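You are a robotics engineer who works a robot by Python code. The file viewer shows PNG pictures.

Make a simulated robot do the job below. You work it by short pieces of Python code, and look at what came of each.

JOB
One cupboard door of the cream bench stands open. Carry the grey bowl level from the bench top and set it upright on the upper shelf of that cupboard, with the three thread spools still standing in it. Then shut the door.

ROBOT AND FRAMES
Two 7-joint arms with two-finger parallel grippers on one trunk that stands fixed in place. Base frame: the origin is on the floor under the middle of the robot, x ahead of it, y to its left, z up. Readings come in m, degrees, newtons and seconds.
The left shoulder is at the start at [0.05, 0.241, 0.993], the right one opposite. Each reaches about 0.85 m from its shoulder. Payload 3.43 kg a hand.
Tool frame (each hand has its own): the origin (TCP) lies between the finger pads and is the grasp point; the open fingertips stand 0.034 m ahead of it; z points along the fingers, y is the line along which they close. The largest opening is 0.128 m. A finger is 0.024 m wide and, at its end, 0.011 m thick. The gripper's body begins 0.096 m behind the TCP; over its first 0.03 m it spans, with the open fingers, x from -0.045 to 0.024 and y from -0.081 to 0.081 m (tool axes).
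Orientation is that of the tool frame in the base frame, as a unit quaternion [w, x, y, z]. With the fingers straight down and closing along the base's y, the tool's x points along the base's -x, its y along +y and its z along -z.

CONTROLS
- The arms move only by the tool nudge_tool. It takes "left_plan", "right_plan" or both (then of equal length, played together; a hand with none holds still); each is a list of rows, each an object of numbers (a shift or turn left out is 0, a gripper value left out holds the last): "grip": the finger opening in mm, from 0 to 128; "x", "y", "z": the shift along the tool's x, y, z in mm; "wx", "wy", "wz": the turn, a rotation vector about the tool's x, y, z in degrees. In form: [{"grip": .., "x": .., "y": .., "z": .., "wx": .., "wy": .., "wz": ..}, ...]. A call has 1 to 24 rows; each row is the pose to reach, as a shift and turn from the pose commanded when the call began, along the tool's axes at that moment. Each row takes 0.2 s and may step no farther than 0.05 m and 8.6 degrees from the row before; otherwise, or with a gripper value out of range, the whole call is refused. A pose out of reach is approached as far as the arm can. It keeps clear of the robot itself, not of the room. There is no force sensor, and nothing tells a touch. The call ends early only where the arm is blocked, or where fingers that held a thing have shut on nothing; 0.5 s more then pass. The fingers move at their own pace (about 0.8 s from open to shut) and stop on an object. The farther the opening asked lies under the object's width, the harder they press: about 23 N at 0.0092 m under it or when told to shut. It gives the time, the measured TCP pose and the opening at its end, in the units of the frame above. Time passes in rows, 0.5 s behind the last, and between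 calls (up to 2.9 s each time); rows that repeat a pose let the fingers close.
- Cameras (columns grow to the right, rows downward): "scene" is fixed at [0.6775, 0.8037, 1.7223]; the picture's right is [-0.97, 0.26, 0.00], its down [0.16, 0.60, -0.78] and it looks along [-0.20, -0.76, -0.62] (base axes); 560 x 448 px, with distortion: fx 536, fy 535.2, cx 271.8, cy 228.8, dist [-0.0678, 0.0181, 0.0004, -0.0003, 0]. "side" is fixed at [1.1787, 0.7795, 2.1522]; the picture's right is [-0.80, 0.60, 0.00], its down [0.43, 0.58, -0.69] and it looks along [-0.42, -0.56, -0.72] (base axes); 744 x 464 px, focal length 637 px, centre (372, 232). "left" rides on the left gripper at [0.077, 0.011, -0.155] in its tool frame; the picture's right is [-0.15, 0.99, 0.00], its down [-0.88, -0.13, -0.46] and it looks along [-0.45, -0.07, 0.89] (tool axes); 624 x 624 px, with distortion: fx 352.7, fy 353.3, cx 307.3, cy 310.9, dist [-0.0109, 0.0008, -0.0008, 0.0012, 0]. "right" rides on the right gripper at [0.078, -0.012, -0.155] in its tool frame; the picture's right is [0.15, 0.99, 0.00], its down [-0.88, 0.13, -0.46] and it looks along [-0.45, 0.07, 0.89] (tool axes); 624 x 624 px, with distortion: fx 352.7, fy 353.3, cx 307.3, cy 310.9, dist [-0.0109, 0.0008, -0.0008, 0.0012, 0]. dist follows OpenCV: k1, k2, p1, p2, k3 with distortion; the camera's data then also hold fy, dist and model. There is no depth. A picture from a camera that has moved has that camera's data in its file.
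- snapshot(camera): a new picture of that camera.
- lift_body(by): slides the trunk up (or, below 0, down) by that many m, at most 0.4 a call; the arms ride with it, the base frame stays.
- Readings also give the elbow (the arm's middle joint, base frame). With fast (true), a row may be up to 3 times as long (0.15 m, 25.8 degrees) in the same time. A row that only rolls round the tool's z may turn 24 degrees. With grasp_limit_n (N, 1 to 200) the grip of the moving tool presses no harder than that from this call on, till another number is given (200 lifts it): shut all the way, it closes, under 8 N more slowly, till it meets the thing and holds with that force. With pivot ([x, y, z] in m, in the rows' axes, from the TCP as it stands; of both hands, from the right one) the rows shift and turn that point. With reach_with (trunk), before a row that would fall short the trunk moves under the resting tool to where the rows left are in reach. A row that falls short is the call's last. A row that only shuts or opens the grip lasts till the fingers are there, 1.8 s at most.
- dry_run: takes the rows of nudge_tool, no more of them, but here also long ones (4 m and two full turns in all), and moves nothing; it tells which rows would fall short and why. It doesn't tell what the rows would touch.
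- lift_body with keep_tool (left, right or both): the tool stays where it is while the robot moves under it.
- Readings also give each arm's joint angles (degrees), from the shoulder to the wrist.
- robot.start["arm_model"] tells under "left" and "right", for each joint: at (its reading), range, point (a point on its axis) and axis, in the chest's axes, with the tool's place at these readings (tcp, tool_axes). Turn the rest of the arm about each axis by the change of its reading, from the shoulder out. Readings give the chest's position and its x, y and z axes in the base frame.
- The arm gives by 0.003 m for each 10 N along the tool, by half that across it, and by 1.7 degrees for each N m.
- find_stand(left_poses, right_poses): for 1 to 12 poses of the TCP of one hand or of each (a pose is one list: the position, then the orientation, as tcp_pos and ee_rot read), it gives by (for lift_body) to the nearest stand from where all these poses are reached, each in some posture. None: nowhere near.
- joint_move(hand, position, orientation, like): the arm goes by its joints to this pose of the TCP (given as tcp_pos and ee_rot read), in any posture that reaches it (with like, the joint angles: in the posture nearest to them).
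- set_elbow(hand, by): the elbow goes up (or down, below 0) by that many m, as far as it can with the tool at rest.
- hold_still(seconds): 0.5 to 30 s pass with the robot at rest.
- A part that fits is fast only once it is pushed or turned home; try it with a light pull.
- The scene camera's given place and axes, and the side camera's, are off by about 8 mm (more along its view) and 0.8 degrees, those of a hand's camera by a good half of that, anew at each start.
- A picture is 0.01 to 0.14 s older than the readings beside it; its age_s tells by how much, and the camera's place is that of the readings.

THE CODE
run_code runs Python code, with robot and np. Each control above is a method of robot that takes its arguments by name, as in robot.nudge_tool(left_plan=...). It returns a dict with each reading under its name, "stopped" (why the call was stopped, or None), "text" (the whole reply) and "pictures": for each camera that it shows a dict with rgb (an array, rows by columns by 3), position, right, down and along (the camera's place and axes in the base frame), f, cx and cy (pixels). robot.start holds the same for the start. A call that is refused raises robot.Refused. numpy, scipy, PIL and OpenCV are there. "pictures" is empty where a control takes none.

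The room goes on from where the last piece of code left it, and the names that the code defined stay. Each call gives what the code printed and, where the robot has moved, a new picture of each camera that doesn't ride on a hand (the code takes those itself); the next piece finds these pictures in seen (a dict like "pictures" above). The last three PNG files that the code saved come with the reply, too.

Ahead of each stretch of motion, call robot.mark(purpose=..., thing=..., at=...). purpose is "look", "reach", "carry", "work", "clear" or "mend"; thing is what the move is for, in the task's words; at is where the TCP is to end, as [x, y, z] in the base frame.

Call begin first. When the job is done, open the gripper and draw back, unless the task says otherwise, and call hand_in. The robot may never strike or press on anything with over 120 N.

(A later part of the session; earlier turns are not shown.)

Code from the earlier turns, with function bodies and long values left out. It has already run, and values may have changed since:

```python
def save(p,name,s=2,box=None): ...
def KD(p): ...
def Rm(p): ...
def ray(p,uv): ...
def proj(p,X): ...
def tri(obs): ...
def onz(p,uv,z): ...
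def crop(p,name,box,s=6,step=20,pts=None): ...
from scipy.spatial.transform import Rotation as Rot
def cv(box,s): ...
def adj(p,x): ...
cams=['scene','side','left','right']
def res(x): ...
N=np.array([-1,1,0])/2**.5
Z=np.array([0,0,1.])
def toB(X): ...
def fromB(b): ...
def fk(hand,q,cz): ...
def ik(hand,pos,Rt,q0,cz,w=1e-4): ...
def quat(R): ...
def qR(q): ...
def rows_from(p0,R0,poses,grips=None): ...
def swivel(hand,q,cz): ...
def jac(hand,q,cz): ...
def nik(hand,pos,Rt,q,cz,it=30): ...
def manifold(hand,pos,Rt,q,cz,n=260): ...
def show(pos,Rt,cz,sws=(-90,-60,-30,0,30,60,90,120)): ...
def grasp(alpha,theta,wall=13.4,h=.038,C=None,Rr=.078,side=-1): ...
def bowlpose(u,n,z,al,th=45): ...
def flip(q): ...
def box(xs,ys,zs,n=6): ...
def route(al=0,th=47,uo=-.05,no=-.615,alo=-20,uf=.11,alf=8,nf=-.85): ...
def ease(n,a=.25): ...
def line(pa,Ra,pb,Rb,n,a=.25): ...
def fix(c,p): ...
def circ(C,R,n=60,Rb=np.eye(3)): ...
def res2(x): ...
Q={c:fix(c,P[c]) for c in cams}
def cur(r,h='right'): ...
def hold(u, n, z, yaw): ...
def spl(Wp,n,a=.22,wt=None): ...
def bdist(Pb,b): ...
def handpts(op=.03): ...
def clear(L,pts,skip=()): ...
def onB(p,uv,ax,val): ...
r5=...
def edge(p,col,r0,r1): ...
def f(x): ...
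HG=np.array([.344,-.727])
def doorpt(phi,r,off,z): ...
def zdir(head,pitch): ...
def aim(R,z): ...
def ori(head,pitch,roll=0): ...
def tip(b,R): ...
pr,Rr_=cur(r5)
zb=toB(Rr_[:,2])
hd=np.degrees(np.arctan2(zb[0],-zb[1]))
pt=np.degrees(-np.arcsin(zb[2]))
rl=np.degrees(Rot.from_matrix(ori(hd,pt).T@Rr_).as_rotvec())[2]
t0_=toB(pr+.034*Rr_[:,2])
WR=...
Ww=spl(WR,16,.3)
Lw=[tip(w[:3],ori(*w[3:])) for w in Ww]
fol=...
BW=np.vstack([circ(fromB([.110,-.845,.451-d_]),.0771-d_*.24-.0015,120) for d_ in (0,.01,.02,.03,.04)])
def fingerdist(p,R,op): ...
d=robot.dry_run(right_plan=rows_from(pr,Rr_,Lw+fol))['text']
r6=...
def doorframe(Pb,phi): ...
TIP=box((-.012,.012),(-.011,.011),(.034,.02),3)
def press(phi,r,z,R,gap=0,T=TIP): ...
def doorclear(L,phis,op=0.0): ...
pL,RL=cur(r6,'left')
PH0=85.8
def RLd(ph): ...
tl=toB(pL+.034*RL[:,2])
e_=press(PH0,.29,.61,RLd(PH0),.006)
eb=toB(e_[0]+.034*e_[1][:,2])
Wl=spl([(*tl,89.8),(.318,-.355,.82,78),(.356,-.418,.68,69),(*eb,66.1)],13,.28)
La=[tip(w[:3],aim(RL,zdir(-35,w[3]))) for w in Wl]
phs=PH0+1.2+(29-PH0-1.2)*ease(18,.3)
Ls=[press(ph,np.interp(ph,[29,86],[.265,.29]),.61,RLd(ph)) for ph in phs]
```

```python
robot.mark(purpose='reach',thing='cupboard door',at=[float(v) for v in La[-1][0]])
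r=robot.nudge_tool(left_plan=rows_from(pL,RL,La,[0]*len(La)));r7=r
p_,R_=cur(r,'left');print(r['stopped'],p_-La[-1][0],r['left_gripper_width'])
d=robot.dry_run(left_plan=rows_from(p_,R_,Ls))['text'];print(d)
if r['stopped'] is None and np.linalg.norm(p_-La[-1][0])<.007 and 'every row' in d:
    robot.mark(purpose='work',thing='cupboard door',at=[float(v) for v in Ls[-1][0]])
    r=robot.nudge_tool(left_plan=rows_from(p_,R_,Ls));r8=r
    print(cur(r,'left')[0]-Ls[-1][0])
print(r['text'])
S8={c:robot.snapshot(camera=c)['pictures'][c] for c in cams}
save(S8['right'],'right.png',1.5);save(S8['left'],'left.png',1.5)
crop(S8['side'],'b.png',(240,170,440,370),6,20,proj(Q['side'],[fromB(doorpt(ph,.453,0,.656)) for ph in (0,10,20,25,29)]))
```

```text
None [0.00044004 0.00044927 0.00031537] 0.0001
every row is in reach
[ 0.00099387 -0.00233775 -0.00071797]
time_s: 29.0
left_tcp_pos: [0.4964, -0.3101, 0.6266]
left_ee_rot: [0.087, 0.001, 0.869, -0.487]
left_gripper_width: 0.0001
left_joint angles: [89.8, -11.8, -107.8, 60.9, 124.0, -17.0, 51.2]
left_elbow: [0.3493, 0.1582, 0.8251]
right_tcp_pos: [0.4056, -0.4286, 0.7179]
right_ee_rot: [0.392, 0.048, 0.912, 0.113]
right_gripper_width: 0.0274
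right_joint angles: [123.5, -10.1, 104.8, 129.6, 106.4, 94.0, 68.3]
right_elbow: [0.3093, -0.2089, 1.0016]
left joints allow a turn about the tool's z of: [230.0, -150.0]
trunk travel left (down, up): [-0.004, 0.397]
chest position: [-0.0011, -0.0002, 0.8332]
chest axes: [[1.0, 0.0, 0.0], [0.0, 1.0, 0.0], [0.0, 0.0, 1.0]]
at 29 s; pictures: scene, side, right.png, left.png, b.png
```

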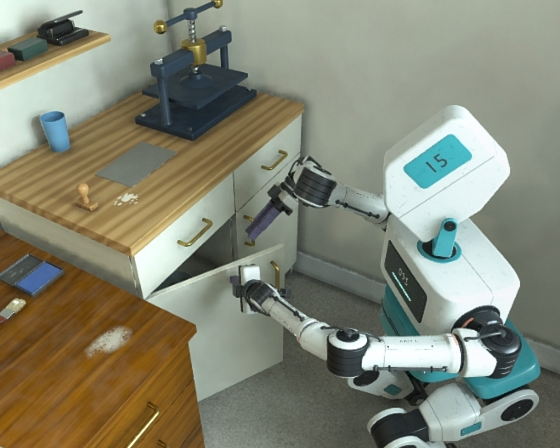

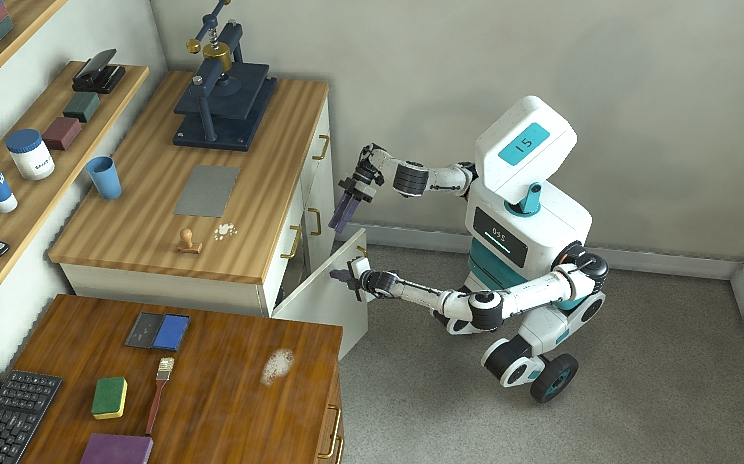

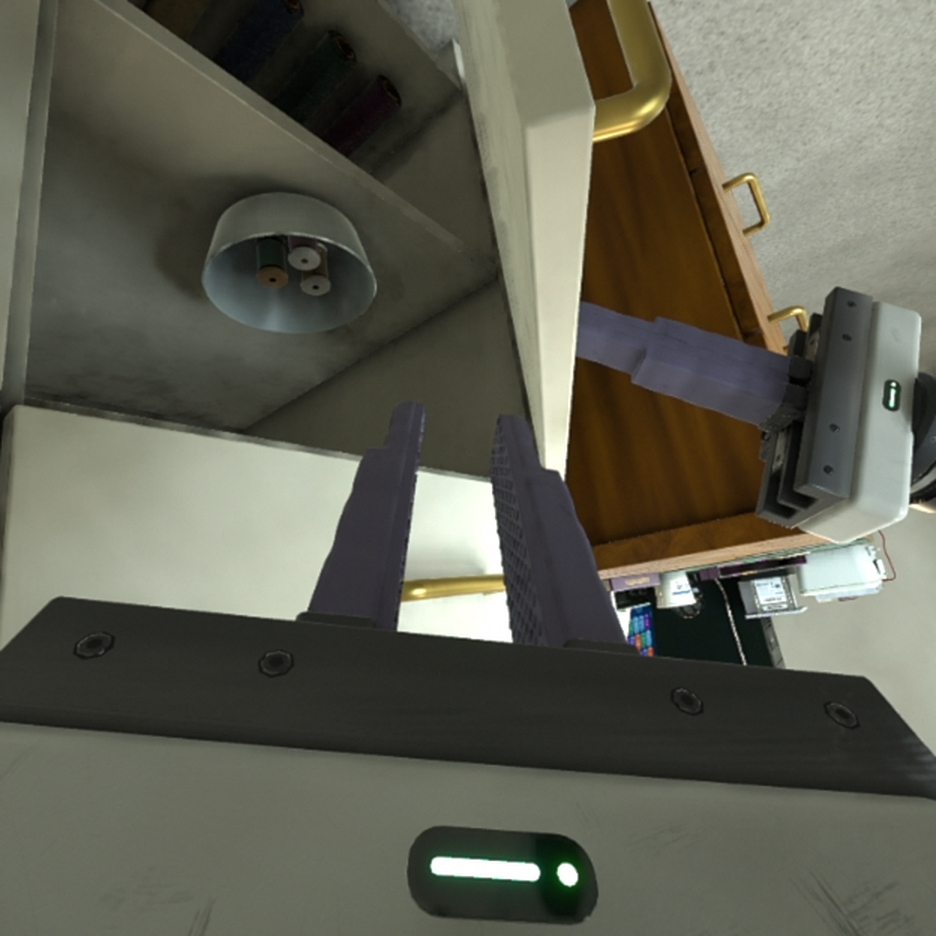

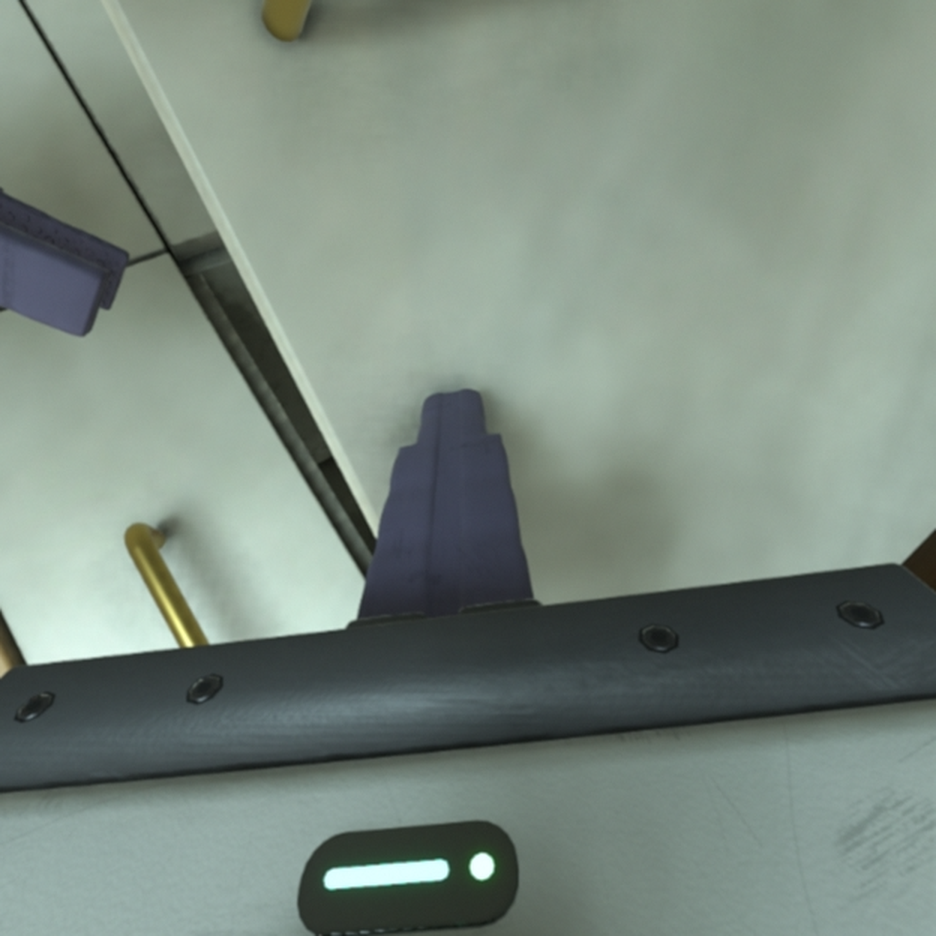

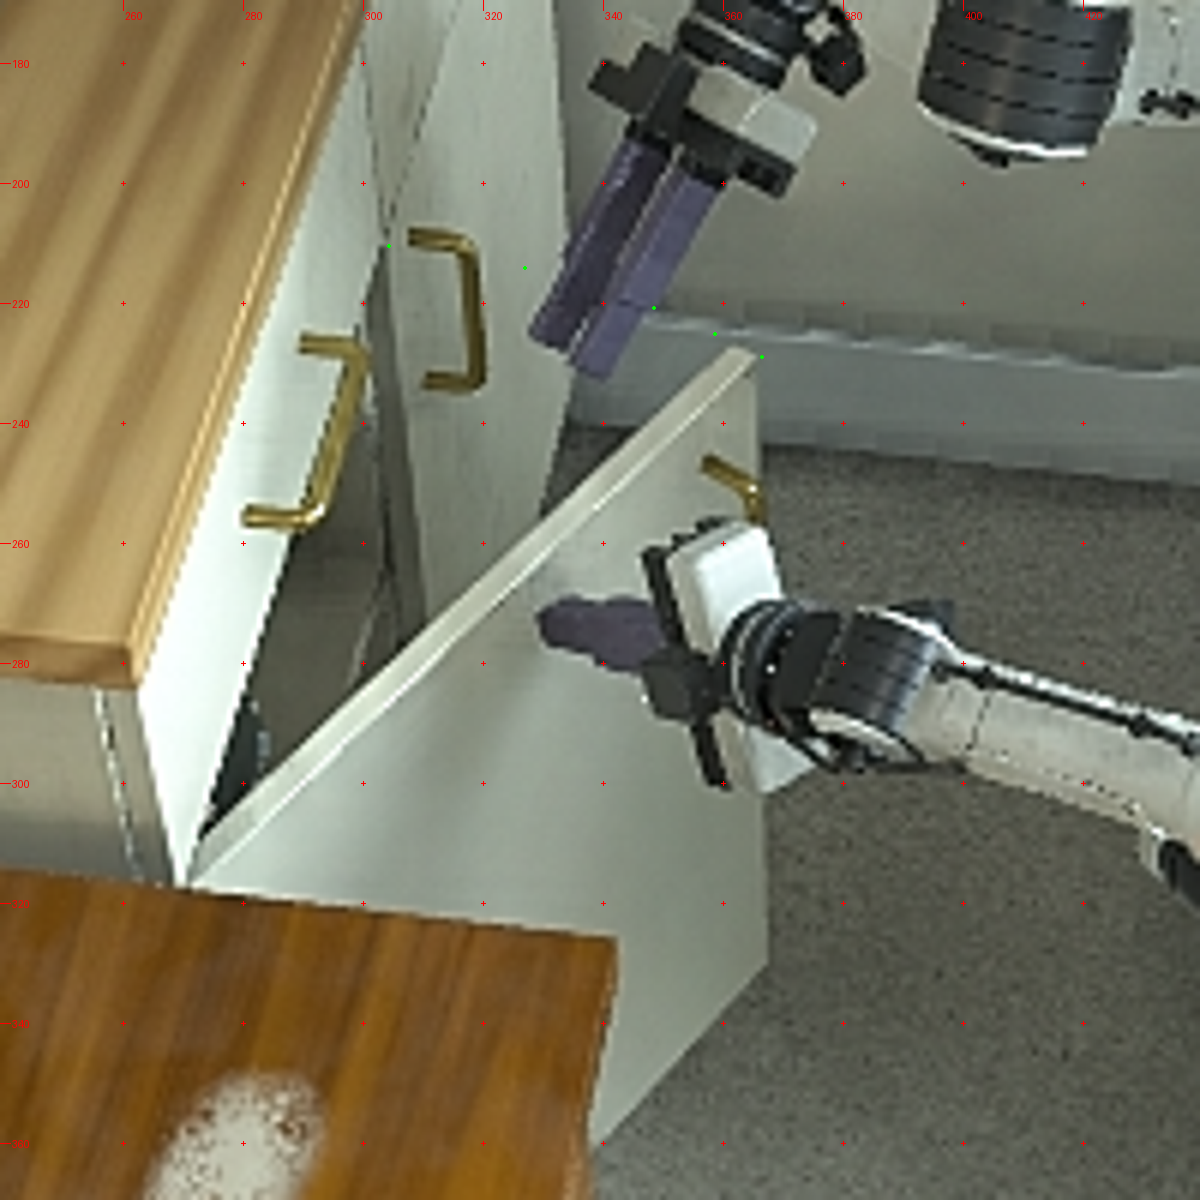

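```python
pL8,RL8=cur(r8,'left');pr,Rr_=cur(r8)
e_=tip([.27,-.42,.73],aim(RL,zdir(-35,55)))
Lb=line(pL8,RL8,*e_,8,.3)
print(clear(Lb,handpts(.128),['opendoor']),doorclear(Lb,[28.6]*8,.128),max(np.linalg.norm(Lb[i+1][0]-Lb[i][0]) for i in range(7)))
print(robot.dry_run(left_plan=rows_from(pL8,RL8,Lb))['text'])
tr=toB(pr+.034*Rr_[:,2])
def rplan(hd0,pt0,rr,zc=.62):
    e_=press(28.6,rr,zc,ori(hd0,pt0,rl),.005);eb=toB(e_[0]+.034*e_[1][:,2])
    Wr=spl([(*tr,58,42),(*doorpt(28.6,rr+.02,.012,.694),(58+hd0)/2,(42+pt0)/2),(*doorpt(28.6,rr+.005,.03,.66),hd0+1,pt0),(*eb,hd0,pt0)],7,.3)
    A=[tip(w[:3],ori(w[3],w[4],rl)) for w in Wr]
    ph=29.5*(1-ease(13,.4))
    B=[press(f_,rr,zc,ori(np.interp(f_,[0,29.5],[22,hd0]),pt0,rl)) for f_ in ph]
    return A,B,ph
for a in [(50,40,.33),(45,40,.33),(50,33,.33),(45,33,.34),(40,33,.34)]:
    A,B,ph=rplan(*a);R_all=[(pr,Rr_)]*2+A+B
    print(a,doorclear(A,[28.6]*7),doorclear(B[::4],ph[::4]),clear(B,handpts(0),['opendoor']))
    print('   ',robot.dry_run(left_plan=rows_from(pL8,RL8,[Lb[-1]]*len(R_all)),right_plan=rows_from(pr,Rr_,R_all))['text'][:200])
```

```text
{} [(-6, 114), (18, 123), (59, 139), (97, 165), (136, 193), (174, 224), (200, 246), (208, 253)] 0.04629233371552692
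every row is in reach
(50, 40, 0.33) [(37, 85), (34, 80), (29, 74), (22, 63), (14, 42), (6, 27), (3, 23)] [(-2, 23), (0, 24), (0, 33), (0, 40)] {'drawers': (0.024, 12), 'h1': (0.059, 12), 'ceil': (0.024, 12)}
    right hand would fall short: row 6, 7, 8, 9, 10 (row 6: joint 4 at its end (1 is at the shoulder); short by 0.02 m and 2.0 degrees; another posture of the arm reaches the last pose; with reach_with th
(45, 40, 0.33) [(36, 85), (34, 80), (29, 73), (23, 63), (14, 42), (8, 27), (5, 23)] [(0, 23), (0, 24), (0, 34), (0, 40)] {'drawers': (0.024, 12), 'h1': (0.059, 12), 'ceil': (0.024, 12)}
    right hand would fall short: row 6, 7, 8, 9, 10, 11, 12 (row 6: joint 4 at its end (1 is at the shoulder); short by 0.029 m and 4.0 degrees; another posture of the arm reaches the last pose; with reac
(50, 33, 0.33) [(36, 85), (34, 80), (28, 73), (22, 61), (14, 39), (6, 22), (4, 17)] [(-1, 17), (0, 18), (0, 30), (0, 38)] {'drawers': (0.025, 12), 'h1': (0.073, 12), 'ceil': (0.024, 12)}
    right hand would fall short: row 6, 7, 8, 9, 10, 11, 12, 13 (row 6: joint 4 at its end (1 is at the shoulder); short by 0.031 m and 4.0 degrees; another posture of the arm reaches the last pose; with 
(45, 33, 0.34) [(36, 84), (34, 78), (28, 69), (23, 56), (14, 33), (8, 16), (5, 11)] [(0, 11), (0, 12), (0, 22), (0, 28)] {'drawers': (0.025, 12), 'h1': (0.075, 12), 'ceil': (0.024, 12)}
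    right hand would fall short: row 5, 6, 7, 8, 9, 10, 11, 12, 13, 14 (row 5: the arm would meet the robot's body; short by 0.022 m and 3.0 degrees; another posture of the arm reaches the last pose; with
(40, 33, 0.34) [(36, 84), (33, 78), (28, 69), (23, 56), (14, 33), (8, 17), (5, 11)] [(0, 11), (0, 13), (0, 22), (0, 28)] {'drawers': (0.025, 12), 'h1': (0.075, 12), 'ceil': (0.024, 12)}
    right hand would fall short: row 5, 6, 7, 8, 9, 10, 11, 12, 13, 14, 15 (row 5: joint 4 at its end (1 is at the shoulder); short by 0.012 m and 2.0 degrees; another posture of the arm reaches the last
at 29 s; pictures: scene, side
```

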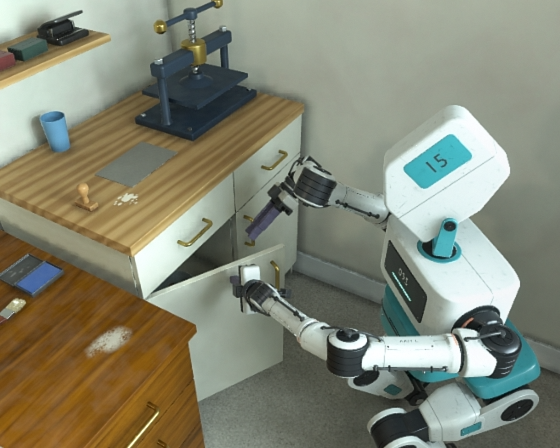

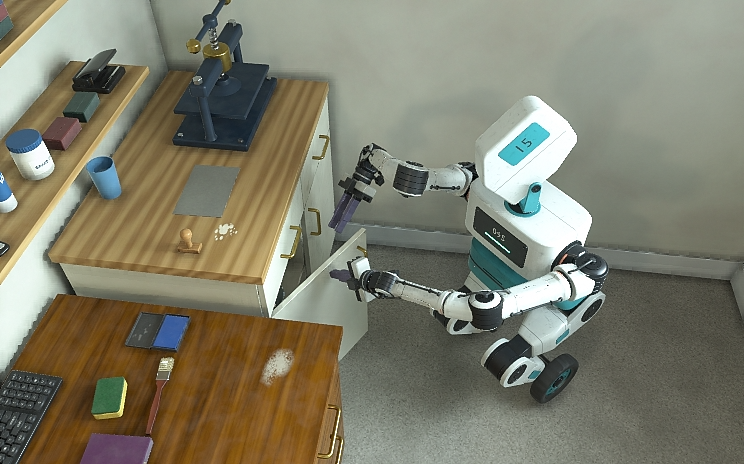

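```python
FING=np.vstack([box((-.012,.012),(-.011,.011),(.034,.0),5),box((-.014,.014),(-.017,.017),(.008,-.03),4)])
def rplan(hd0,pt0,rr,zc=.62,ph0=28.6,r1=.31):
    e_=press(ph0,rr,zc,ori(hd0,pt0,rl),.006,FING);eb=toB(e_[0]+.034*e_[1][:,2]);off=doorframe(eb[None],ph0)[0,1]
    Wr=spl([(*tr,58,42),(*doorpt(ph0,(rr+.36)/2,off-.008,.692),(58+hd0)/2,(42+pt0)/2),(*doorpt(ph0,rr+.015,off+.008,.66),hd0,pt0),(*eb,hd0,pt0)],7,.3)
    A=[tip(w[:3],ori(w[3],w[4],rl)) for w in Wr]
    ph=(ph0+1)*(1-ease(13,.4))
    B=[press(f_,np.interp(f_,[0,ph0+1],[r1,rr]),zc,ori(np.interp(f_,[0,ph0+1],[25,hd0]),pt0,rl),0,FING) for f_ in ph]
    return A,B,ph
for a in [(58,42,.31),(62,42,.31),(66,42,.31),(58,42,.27),(62,42,.27),(62,36,.29)]:
    A,B,ph=rplan(*a);R_all=[(pr,Rr_)]*2+A+B
    print(a,doorclear(A,[28.6]*7),doorclear(B[::4],ph[::4]),clear(B,handpts(0),['opendoor']))
    print('   ',robot.dry_run(left_plan=rows_from(pL8,RL8,[Lb[-1]]*len(R_all)),right_plan=rows_from(pr,Rr_,R_all))['text'][:200])
```

```text
(58, 42, 0.31) [(37, 86), (35, 84), (31, 82), (24, 70), (19, 52), (9, 41), (6, 38)] [(0, 38), (0, 38), (0, 49), (0, 58)] {'drawers': (0.023, 12), 'h1': (0.05, 12), 'ceil': (0.025, 12)}
    every row is in reach
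(62, 42, 0.31) [(37, 86), (35, 84), (31, 82), (25, 71), (20, 52), (9, 41), (6, 39)] [(0, 39), (0, 38), (0, 49), (0, 58)] {'drawers': (0.023, 12), 'h1': (0.05, 12), 'ceil': (0.025, 12)}
    every row is in reach
(66, 42, 0.31) [(37, 86), (35, 84), (31, 82), (27, 72), (21, 53), (11, 42), (7, 39)] [(1, 39), (1, 38), (0, 48), (0, 58)] {'drawers': (0.023, 12), 'h1': (0.05, 12), 'ceil': (0.025, 12)}
    every row is in reach
(58, 42, 0.27) [(36, 86), (33, 85), (29, 89), (25, 89), (19, 81), (9, 65), (6, 58)] [(0, 59), (0, 54), (0, 56), (0, 58)] {'drawers': (0.023, 12), 'h1': (0.05, 12), 'ceil': (0.025, 12)}
    every row is in reach
(62, 42, 0.27) [(36, 86), (33, 85), (29, 89), (26, 89), (21, 82), (9, 67), (6, 60)] [(0, 62), (0, 54), (0, 56), (0, 58)] {'drawers': (0.023, 12), 'h1': (0.05, 12), 'ceil': (0.025, 12)}
    every row is in reach
(62, 36, 0.29) [(36, 86), (34, 84), (30, 85), (25, 77), (19, 61), (9, 48), (6, 43)] [(0, 43), (0, 40), (0, 49), (0, 56)] {'drawers': (0.026, 12), 'h1': (0.062, 12), 'ceil': (0.024, 12)}
    every row is in reach
at 29 s; pictures: scene, side
```

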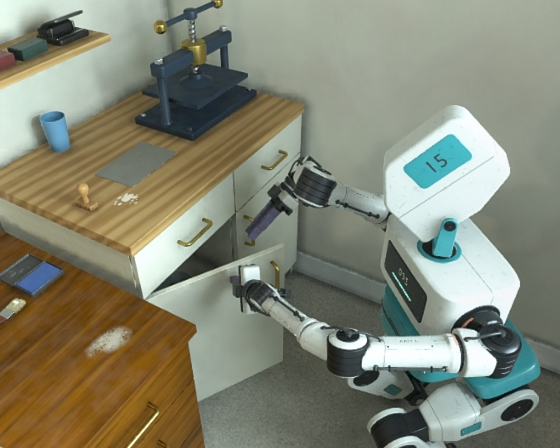

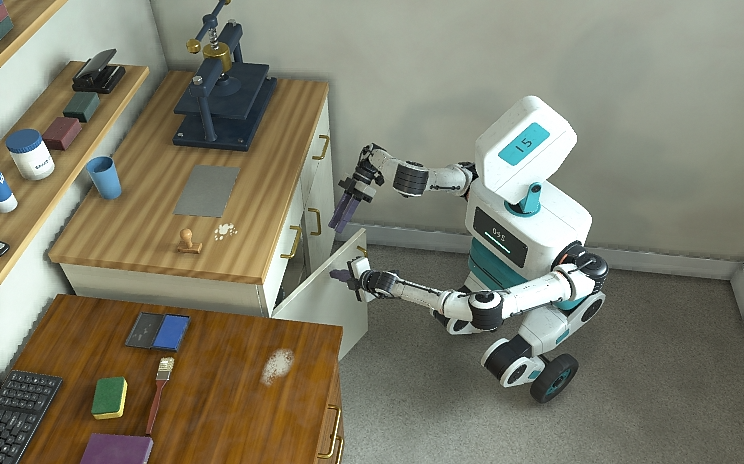

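```python
robot.mark(purpose='clear',thing='cupboard door',at=[float(v) for v in Lb[-1][0]])
r=robot.nudge_tool(left_plan=rows_from(pL8,RL8,Lb,[None,None]+[128]*6));r9=r;print(r['stopped'],cur(r,'left')[0]-Lb[-1][0])
pr,Rr_=cur(r9);tr=toB(pr+.034*Rr_[:,2])
A,B,ph=rplan(60,42,.29)
B=[(p-N*.003*(1-f_/29.6),R) for (p,R),f_ in zip(B,ph)]
d=robot.dry_run(right_plan=rows_from(pr,Rr_,A+B))['text'];print(d)
if 'every row' in d:
    robot.mark(purpose='reach',thing='cupboard door',at=[float(v) for v in A[-1][0]])
    r=robot.nudge_tool(right_plan=rows_from(pr,Rr_,A,[0]*len(A)));p_,R_=cur(r);print(r['stopped'],p_-A[-1][0])
    d=robot.dry_run(right_plan=rows_from(p_,R_,B))['text'];print(d)
    if r['stopped'] is None and np.linalg.norm(p_-A[-1][0])<.007 and 'every row' in d:
        robot.mark(purpose='work',thing='cupboard door',at=[float(v) for v in B[-1][0]])
        r=robot.nudge_tool(right_plan=rows_from(p_,R_,B));print(toB(cur(r)[0]-B[-1][0]))
r10=r;print(r['text'])
S10={c:robot.snapshot(camera=c)['pictures'][c] for c in cams}
save(S10['right'],'right.png',1.5);save(S10['left'],'left.png',1.5)
crop(S10['side'],'b.png',(240,170,440,370),6,20,proj(Q['side'],[fromB(doorpt(f_,.453,0,.656)) for f_ in (0,10)]))
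```

```text
None [-0.00201726  0.00186069 -0.00155117]
every row is in reach
None [ 0.00101291 -0.00046116  0.00044956]
every row is in reach
[-1.40142625e-03 -2.05261846e-05 -1.65044062e-03]
time_s: 36.5
left_tcp_pos: [0.4825, -0.0851, 0.7563]
left_ee_rot: [0.052, 0.0, 0.953, -0.3]
left_gripper_width: 0.1279
left_joint angles: [120.8, 16.3, -110.0, 87.8, 132.6, -48.4, 58.7]
left_elbow: [0.3136, 0.3102, 0.9838]
right_tcp_pos: [0.5079, -0.4769, 0.6411]
right_ee_rot: [0.406, 0.304, 0.862, -0.001]
right_gripper_width: 0.0001
right_joint angles: [128.3, -8.0, 135.5, 119.0, 136.4, 44.6, 79.8]
right_elbow: [0.2986, -0.2127, 1.0139]
right joints allow a turn about the tool's z of: [110.0, -50.0]
trunk travel left (down, up): [-0.004, 0.397]
chest position: [-0.0002, 0.0017, 0.8325]
chest axes: [[1.0, 0.0, 0.0], [0.0, 1.0, 0.0], [0.0, 0.0, 1.0]]
at 36 s; pictures: scene, side, right.png, left.png, b.png
```

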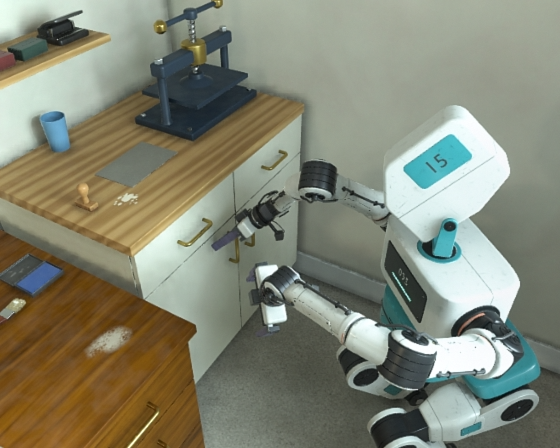

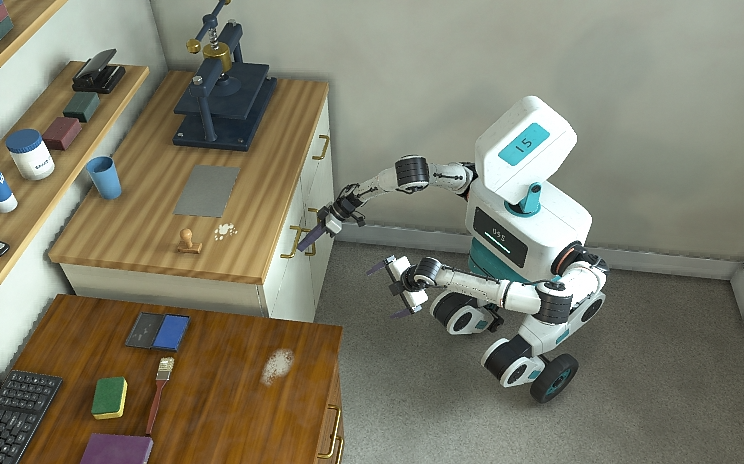

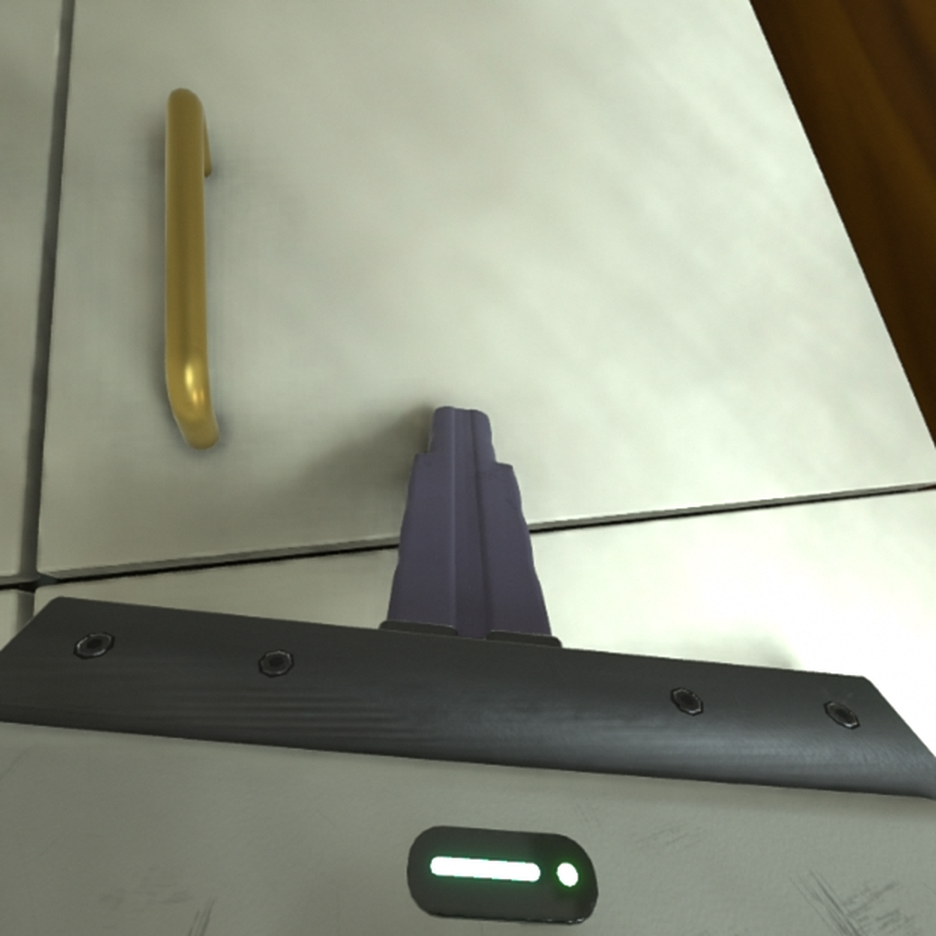

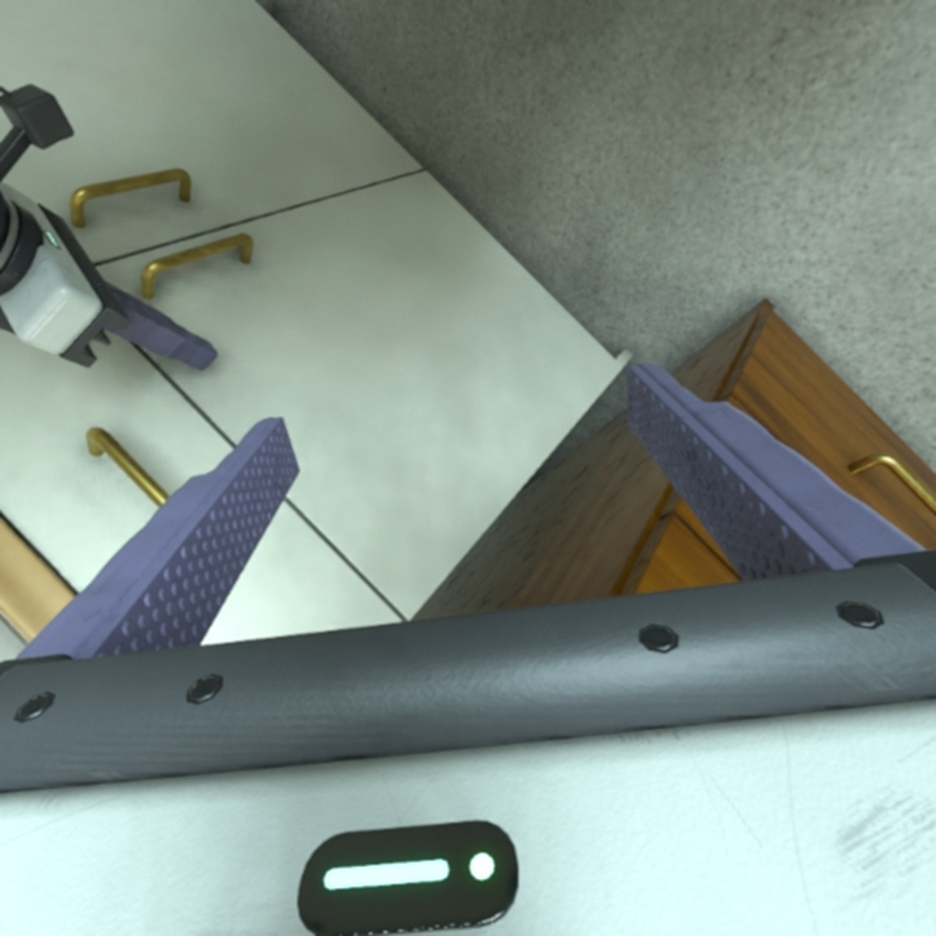

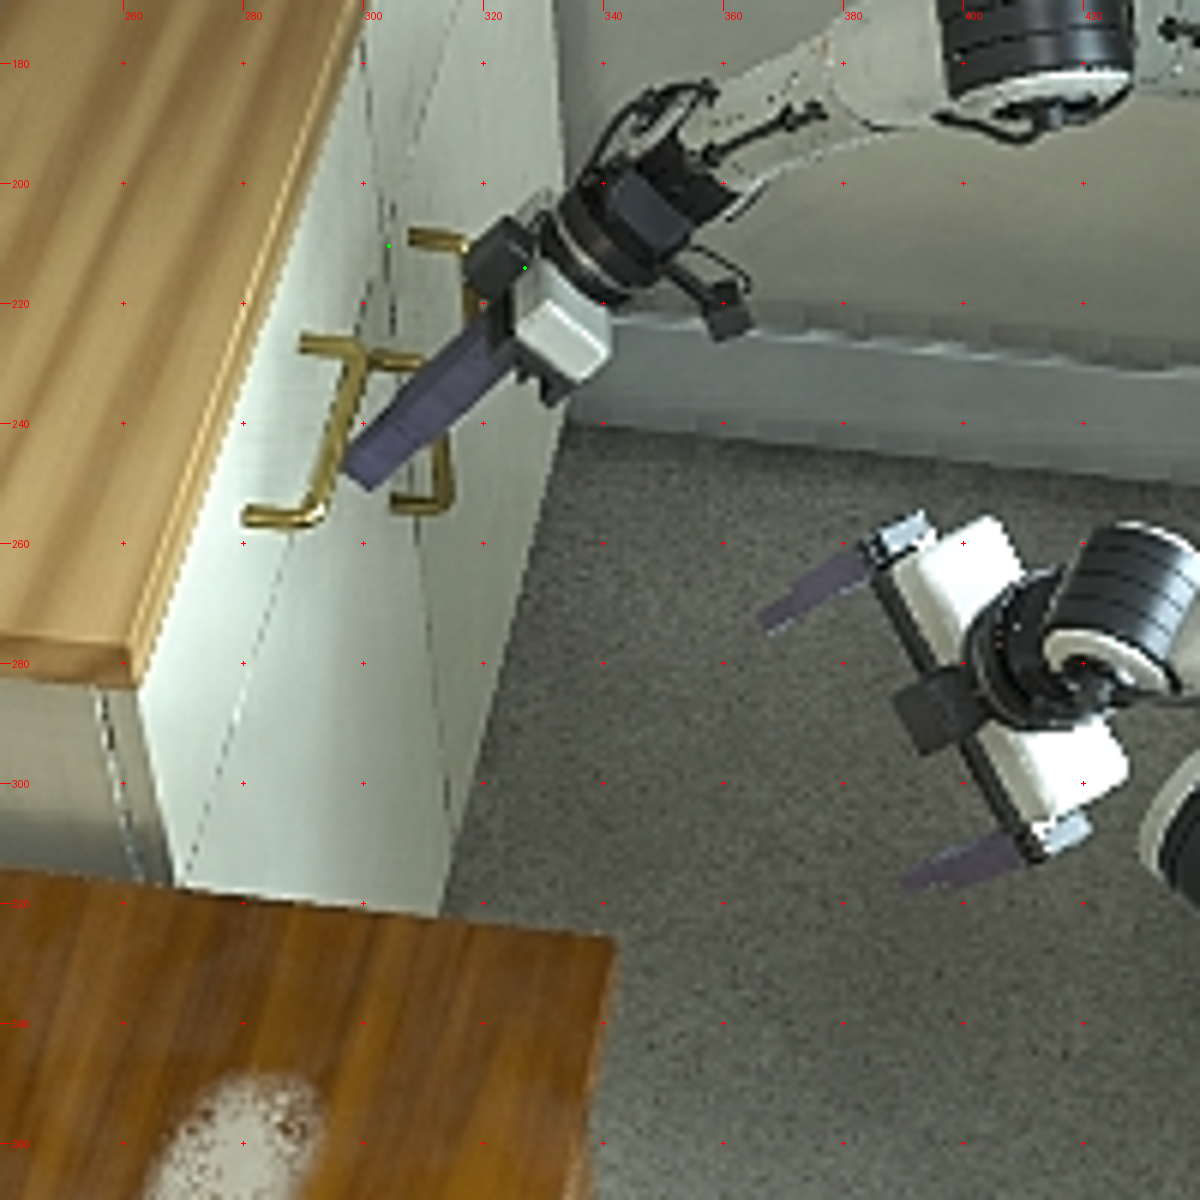

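```python
pr,Rr_=cur(r10)
Le=line(pr,Rr_,*tip([-.01,-.605,.69],ori(42,42,rl)),8,.3)
print(clear(Le[3:],handpts(.128),['opendoor']),doorclear(Le,[0]*8,.128))
d=robot.dry_run(right_plan=rows_from(pr,Rr_,Le))['text'];print(d)
if 'every row' in d and min(min(x) for x in doorclear(Le[3:],[0]*5,.128))>5:
    robot.mark(purpose='clear',thing='cupboard door',at=[float(v) for v in Le[-1][0]])
    r=robot.nudge_tool(right_plan=rows_from(pr,Rr_,Le,[None]*3+[128]*5));print(r['text'])
    S11={c:robot.snapshot(camera=c)['pictures'][c] for c in cams}
    save(S11['right'],'right.png',1.5);save(S11['left'],'left.png',1.5);save(S11['scene'],'scene.png',2)
```

```text
{'drawers': (0.036, 0), 'h1': (0.069, 0), 'door2': (0.06, 0), 'wallR': (0.065, 0), 'ceil': (0.051, 0)} [(-8, -4), (-2, -1), (14, 0), (31, 9), (47, 29), (65, 50), (78, 64), (82, 68)]
every row is in reach
time_s: 38.6
left_tcp_pos: [0.4825, -0.0851, 0.7562]
left_ee_rot: [0.051, -0.001, 0.953, -0.299]
left_gripper_width: 0.1279
left_joint angles: [120.7, 16.3, -110.0, 87.9, 132.5, -48.3, 58.7]
left_elbow: [0.3136, 0.3102, 0.9838]
right_tcp_pos: [0.3971, -0.4319, 0.7117]
right_ee_rot: [0.405, 0.178, 0.895, 0.053]
right_gripper_width: 0.1276
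right_joint angles: [146.4, -8.6, 121.9, 139.1, 110.8, 62.1, 67.7]
right_elbow: [0.228, -0.2102, 1.0882]
right joints allow a turn about the tool's z of: [120.0, -110.0]
trunk travel left (down, up): [-0.004, 0.397]
chest position: [-0.0002, 0.0017, 0.8333]
chest axes: [[1.0, 0.0, 0.0], [0.0, 1.0, 0.0], [0.0, 0.0, 1.0]]
at 39 s; pictures: scene, side, right.png, left.png, scene.png
```

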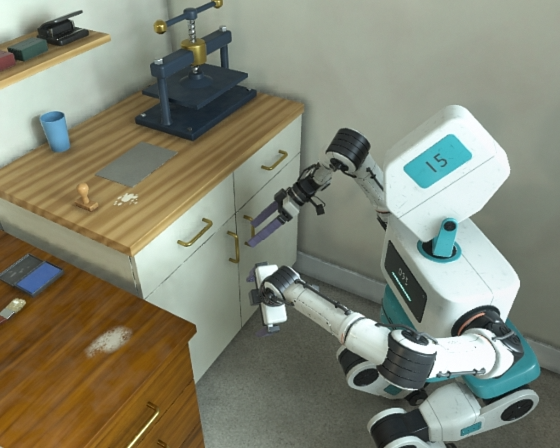

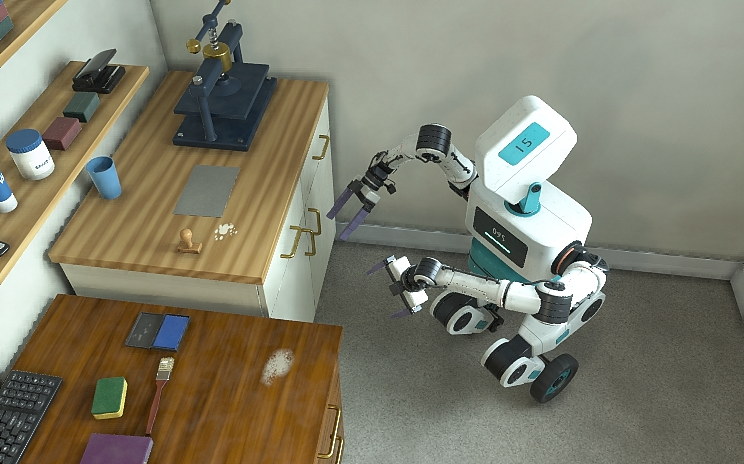

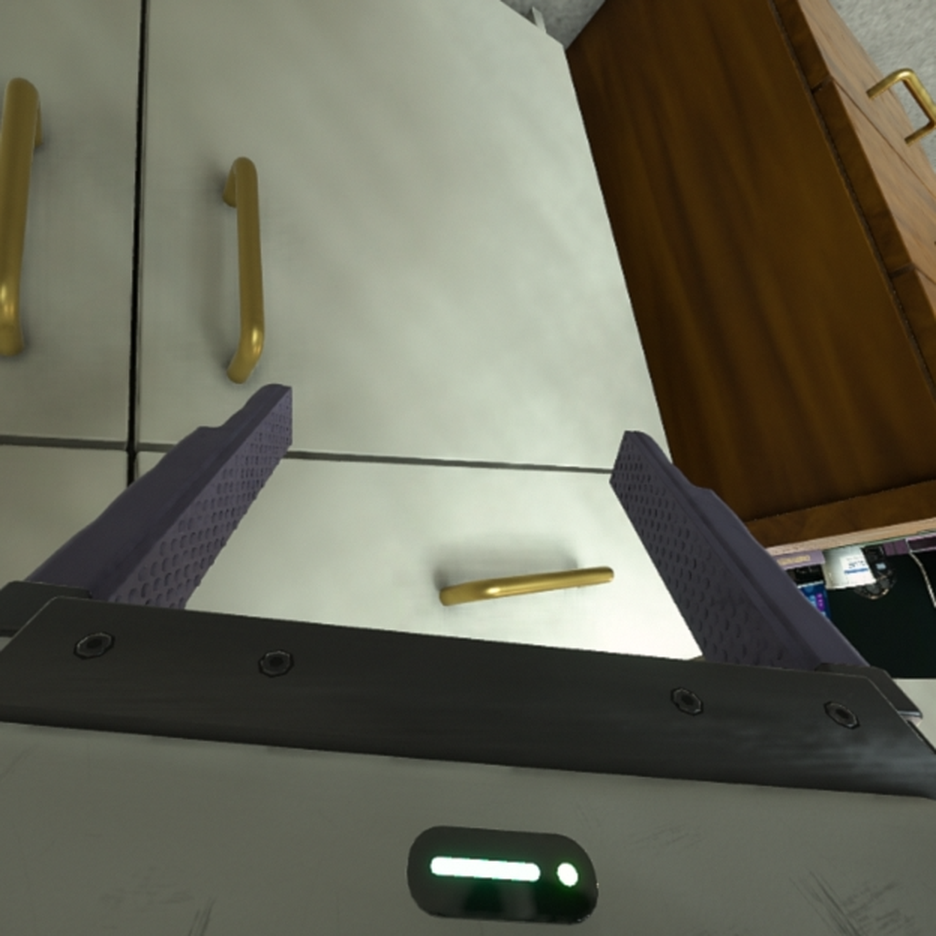

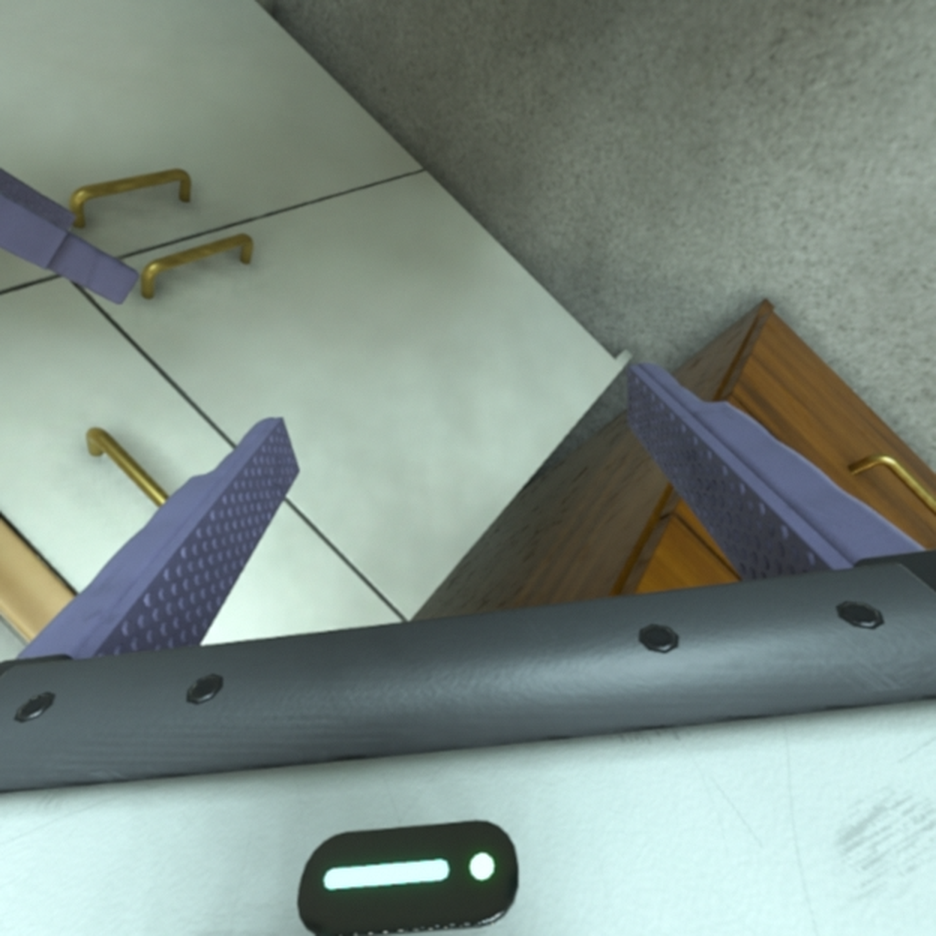

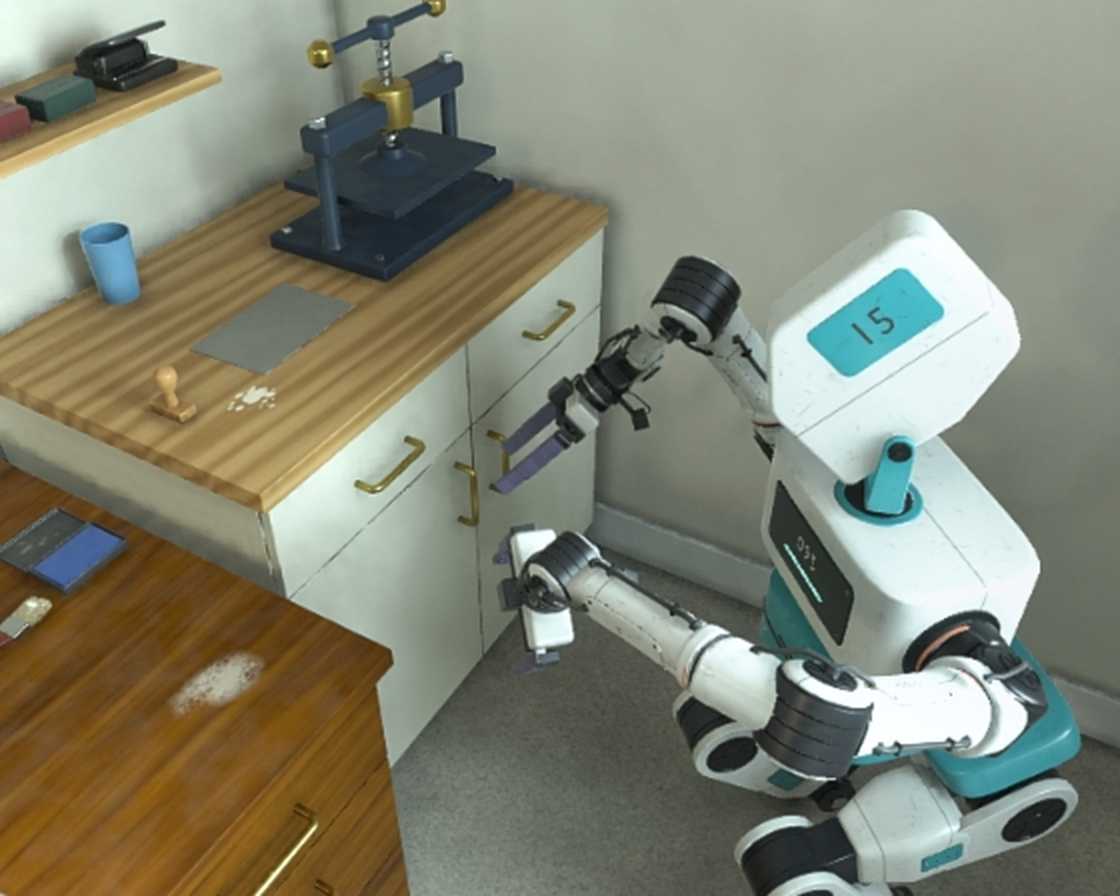

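Request:
hand_in()

```text
Handed in.
```

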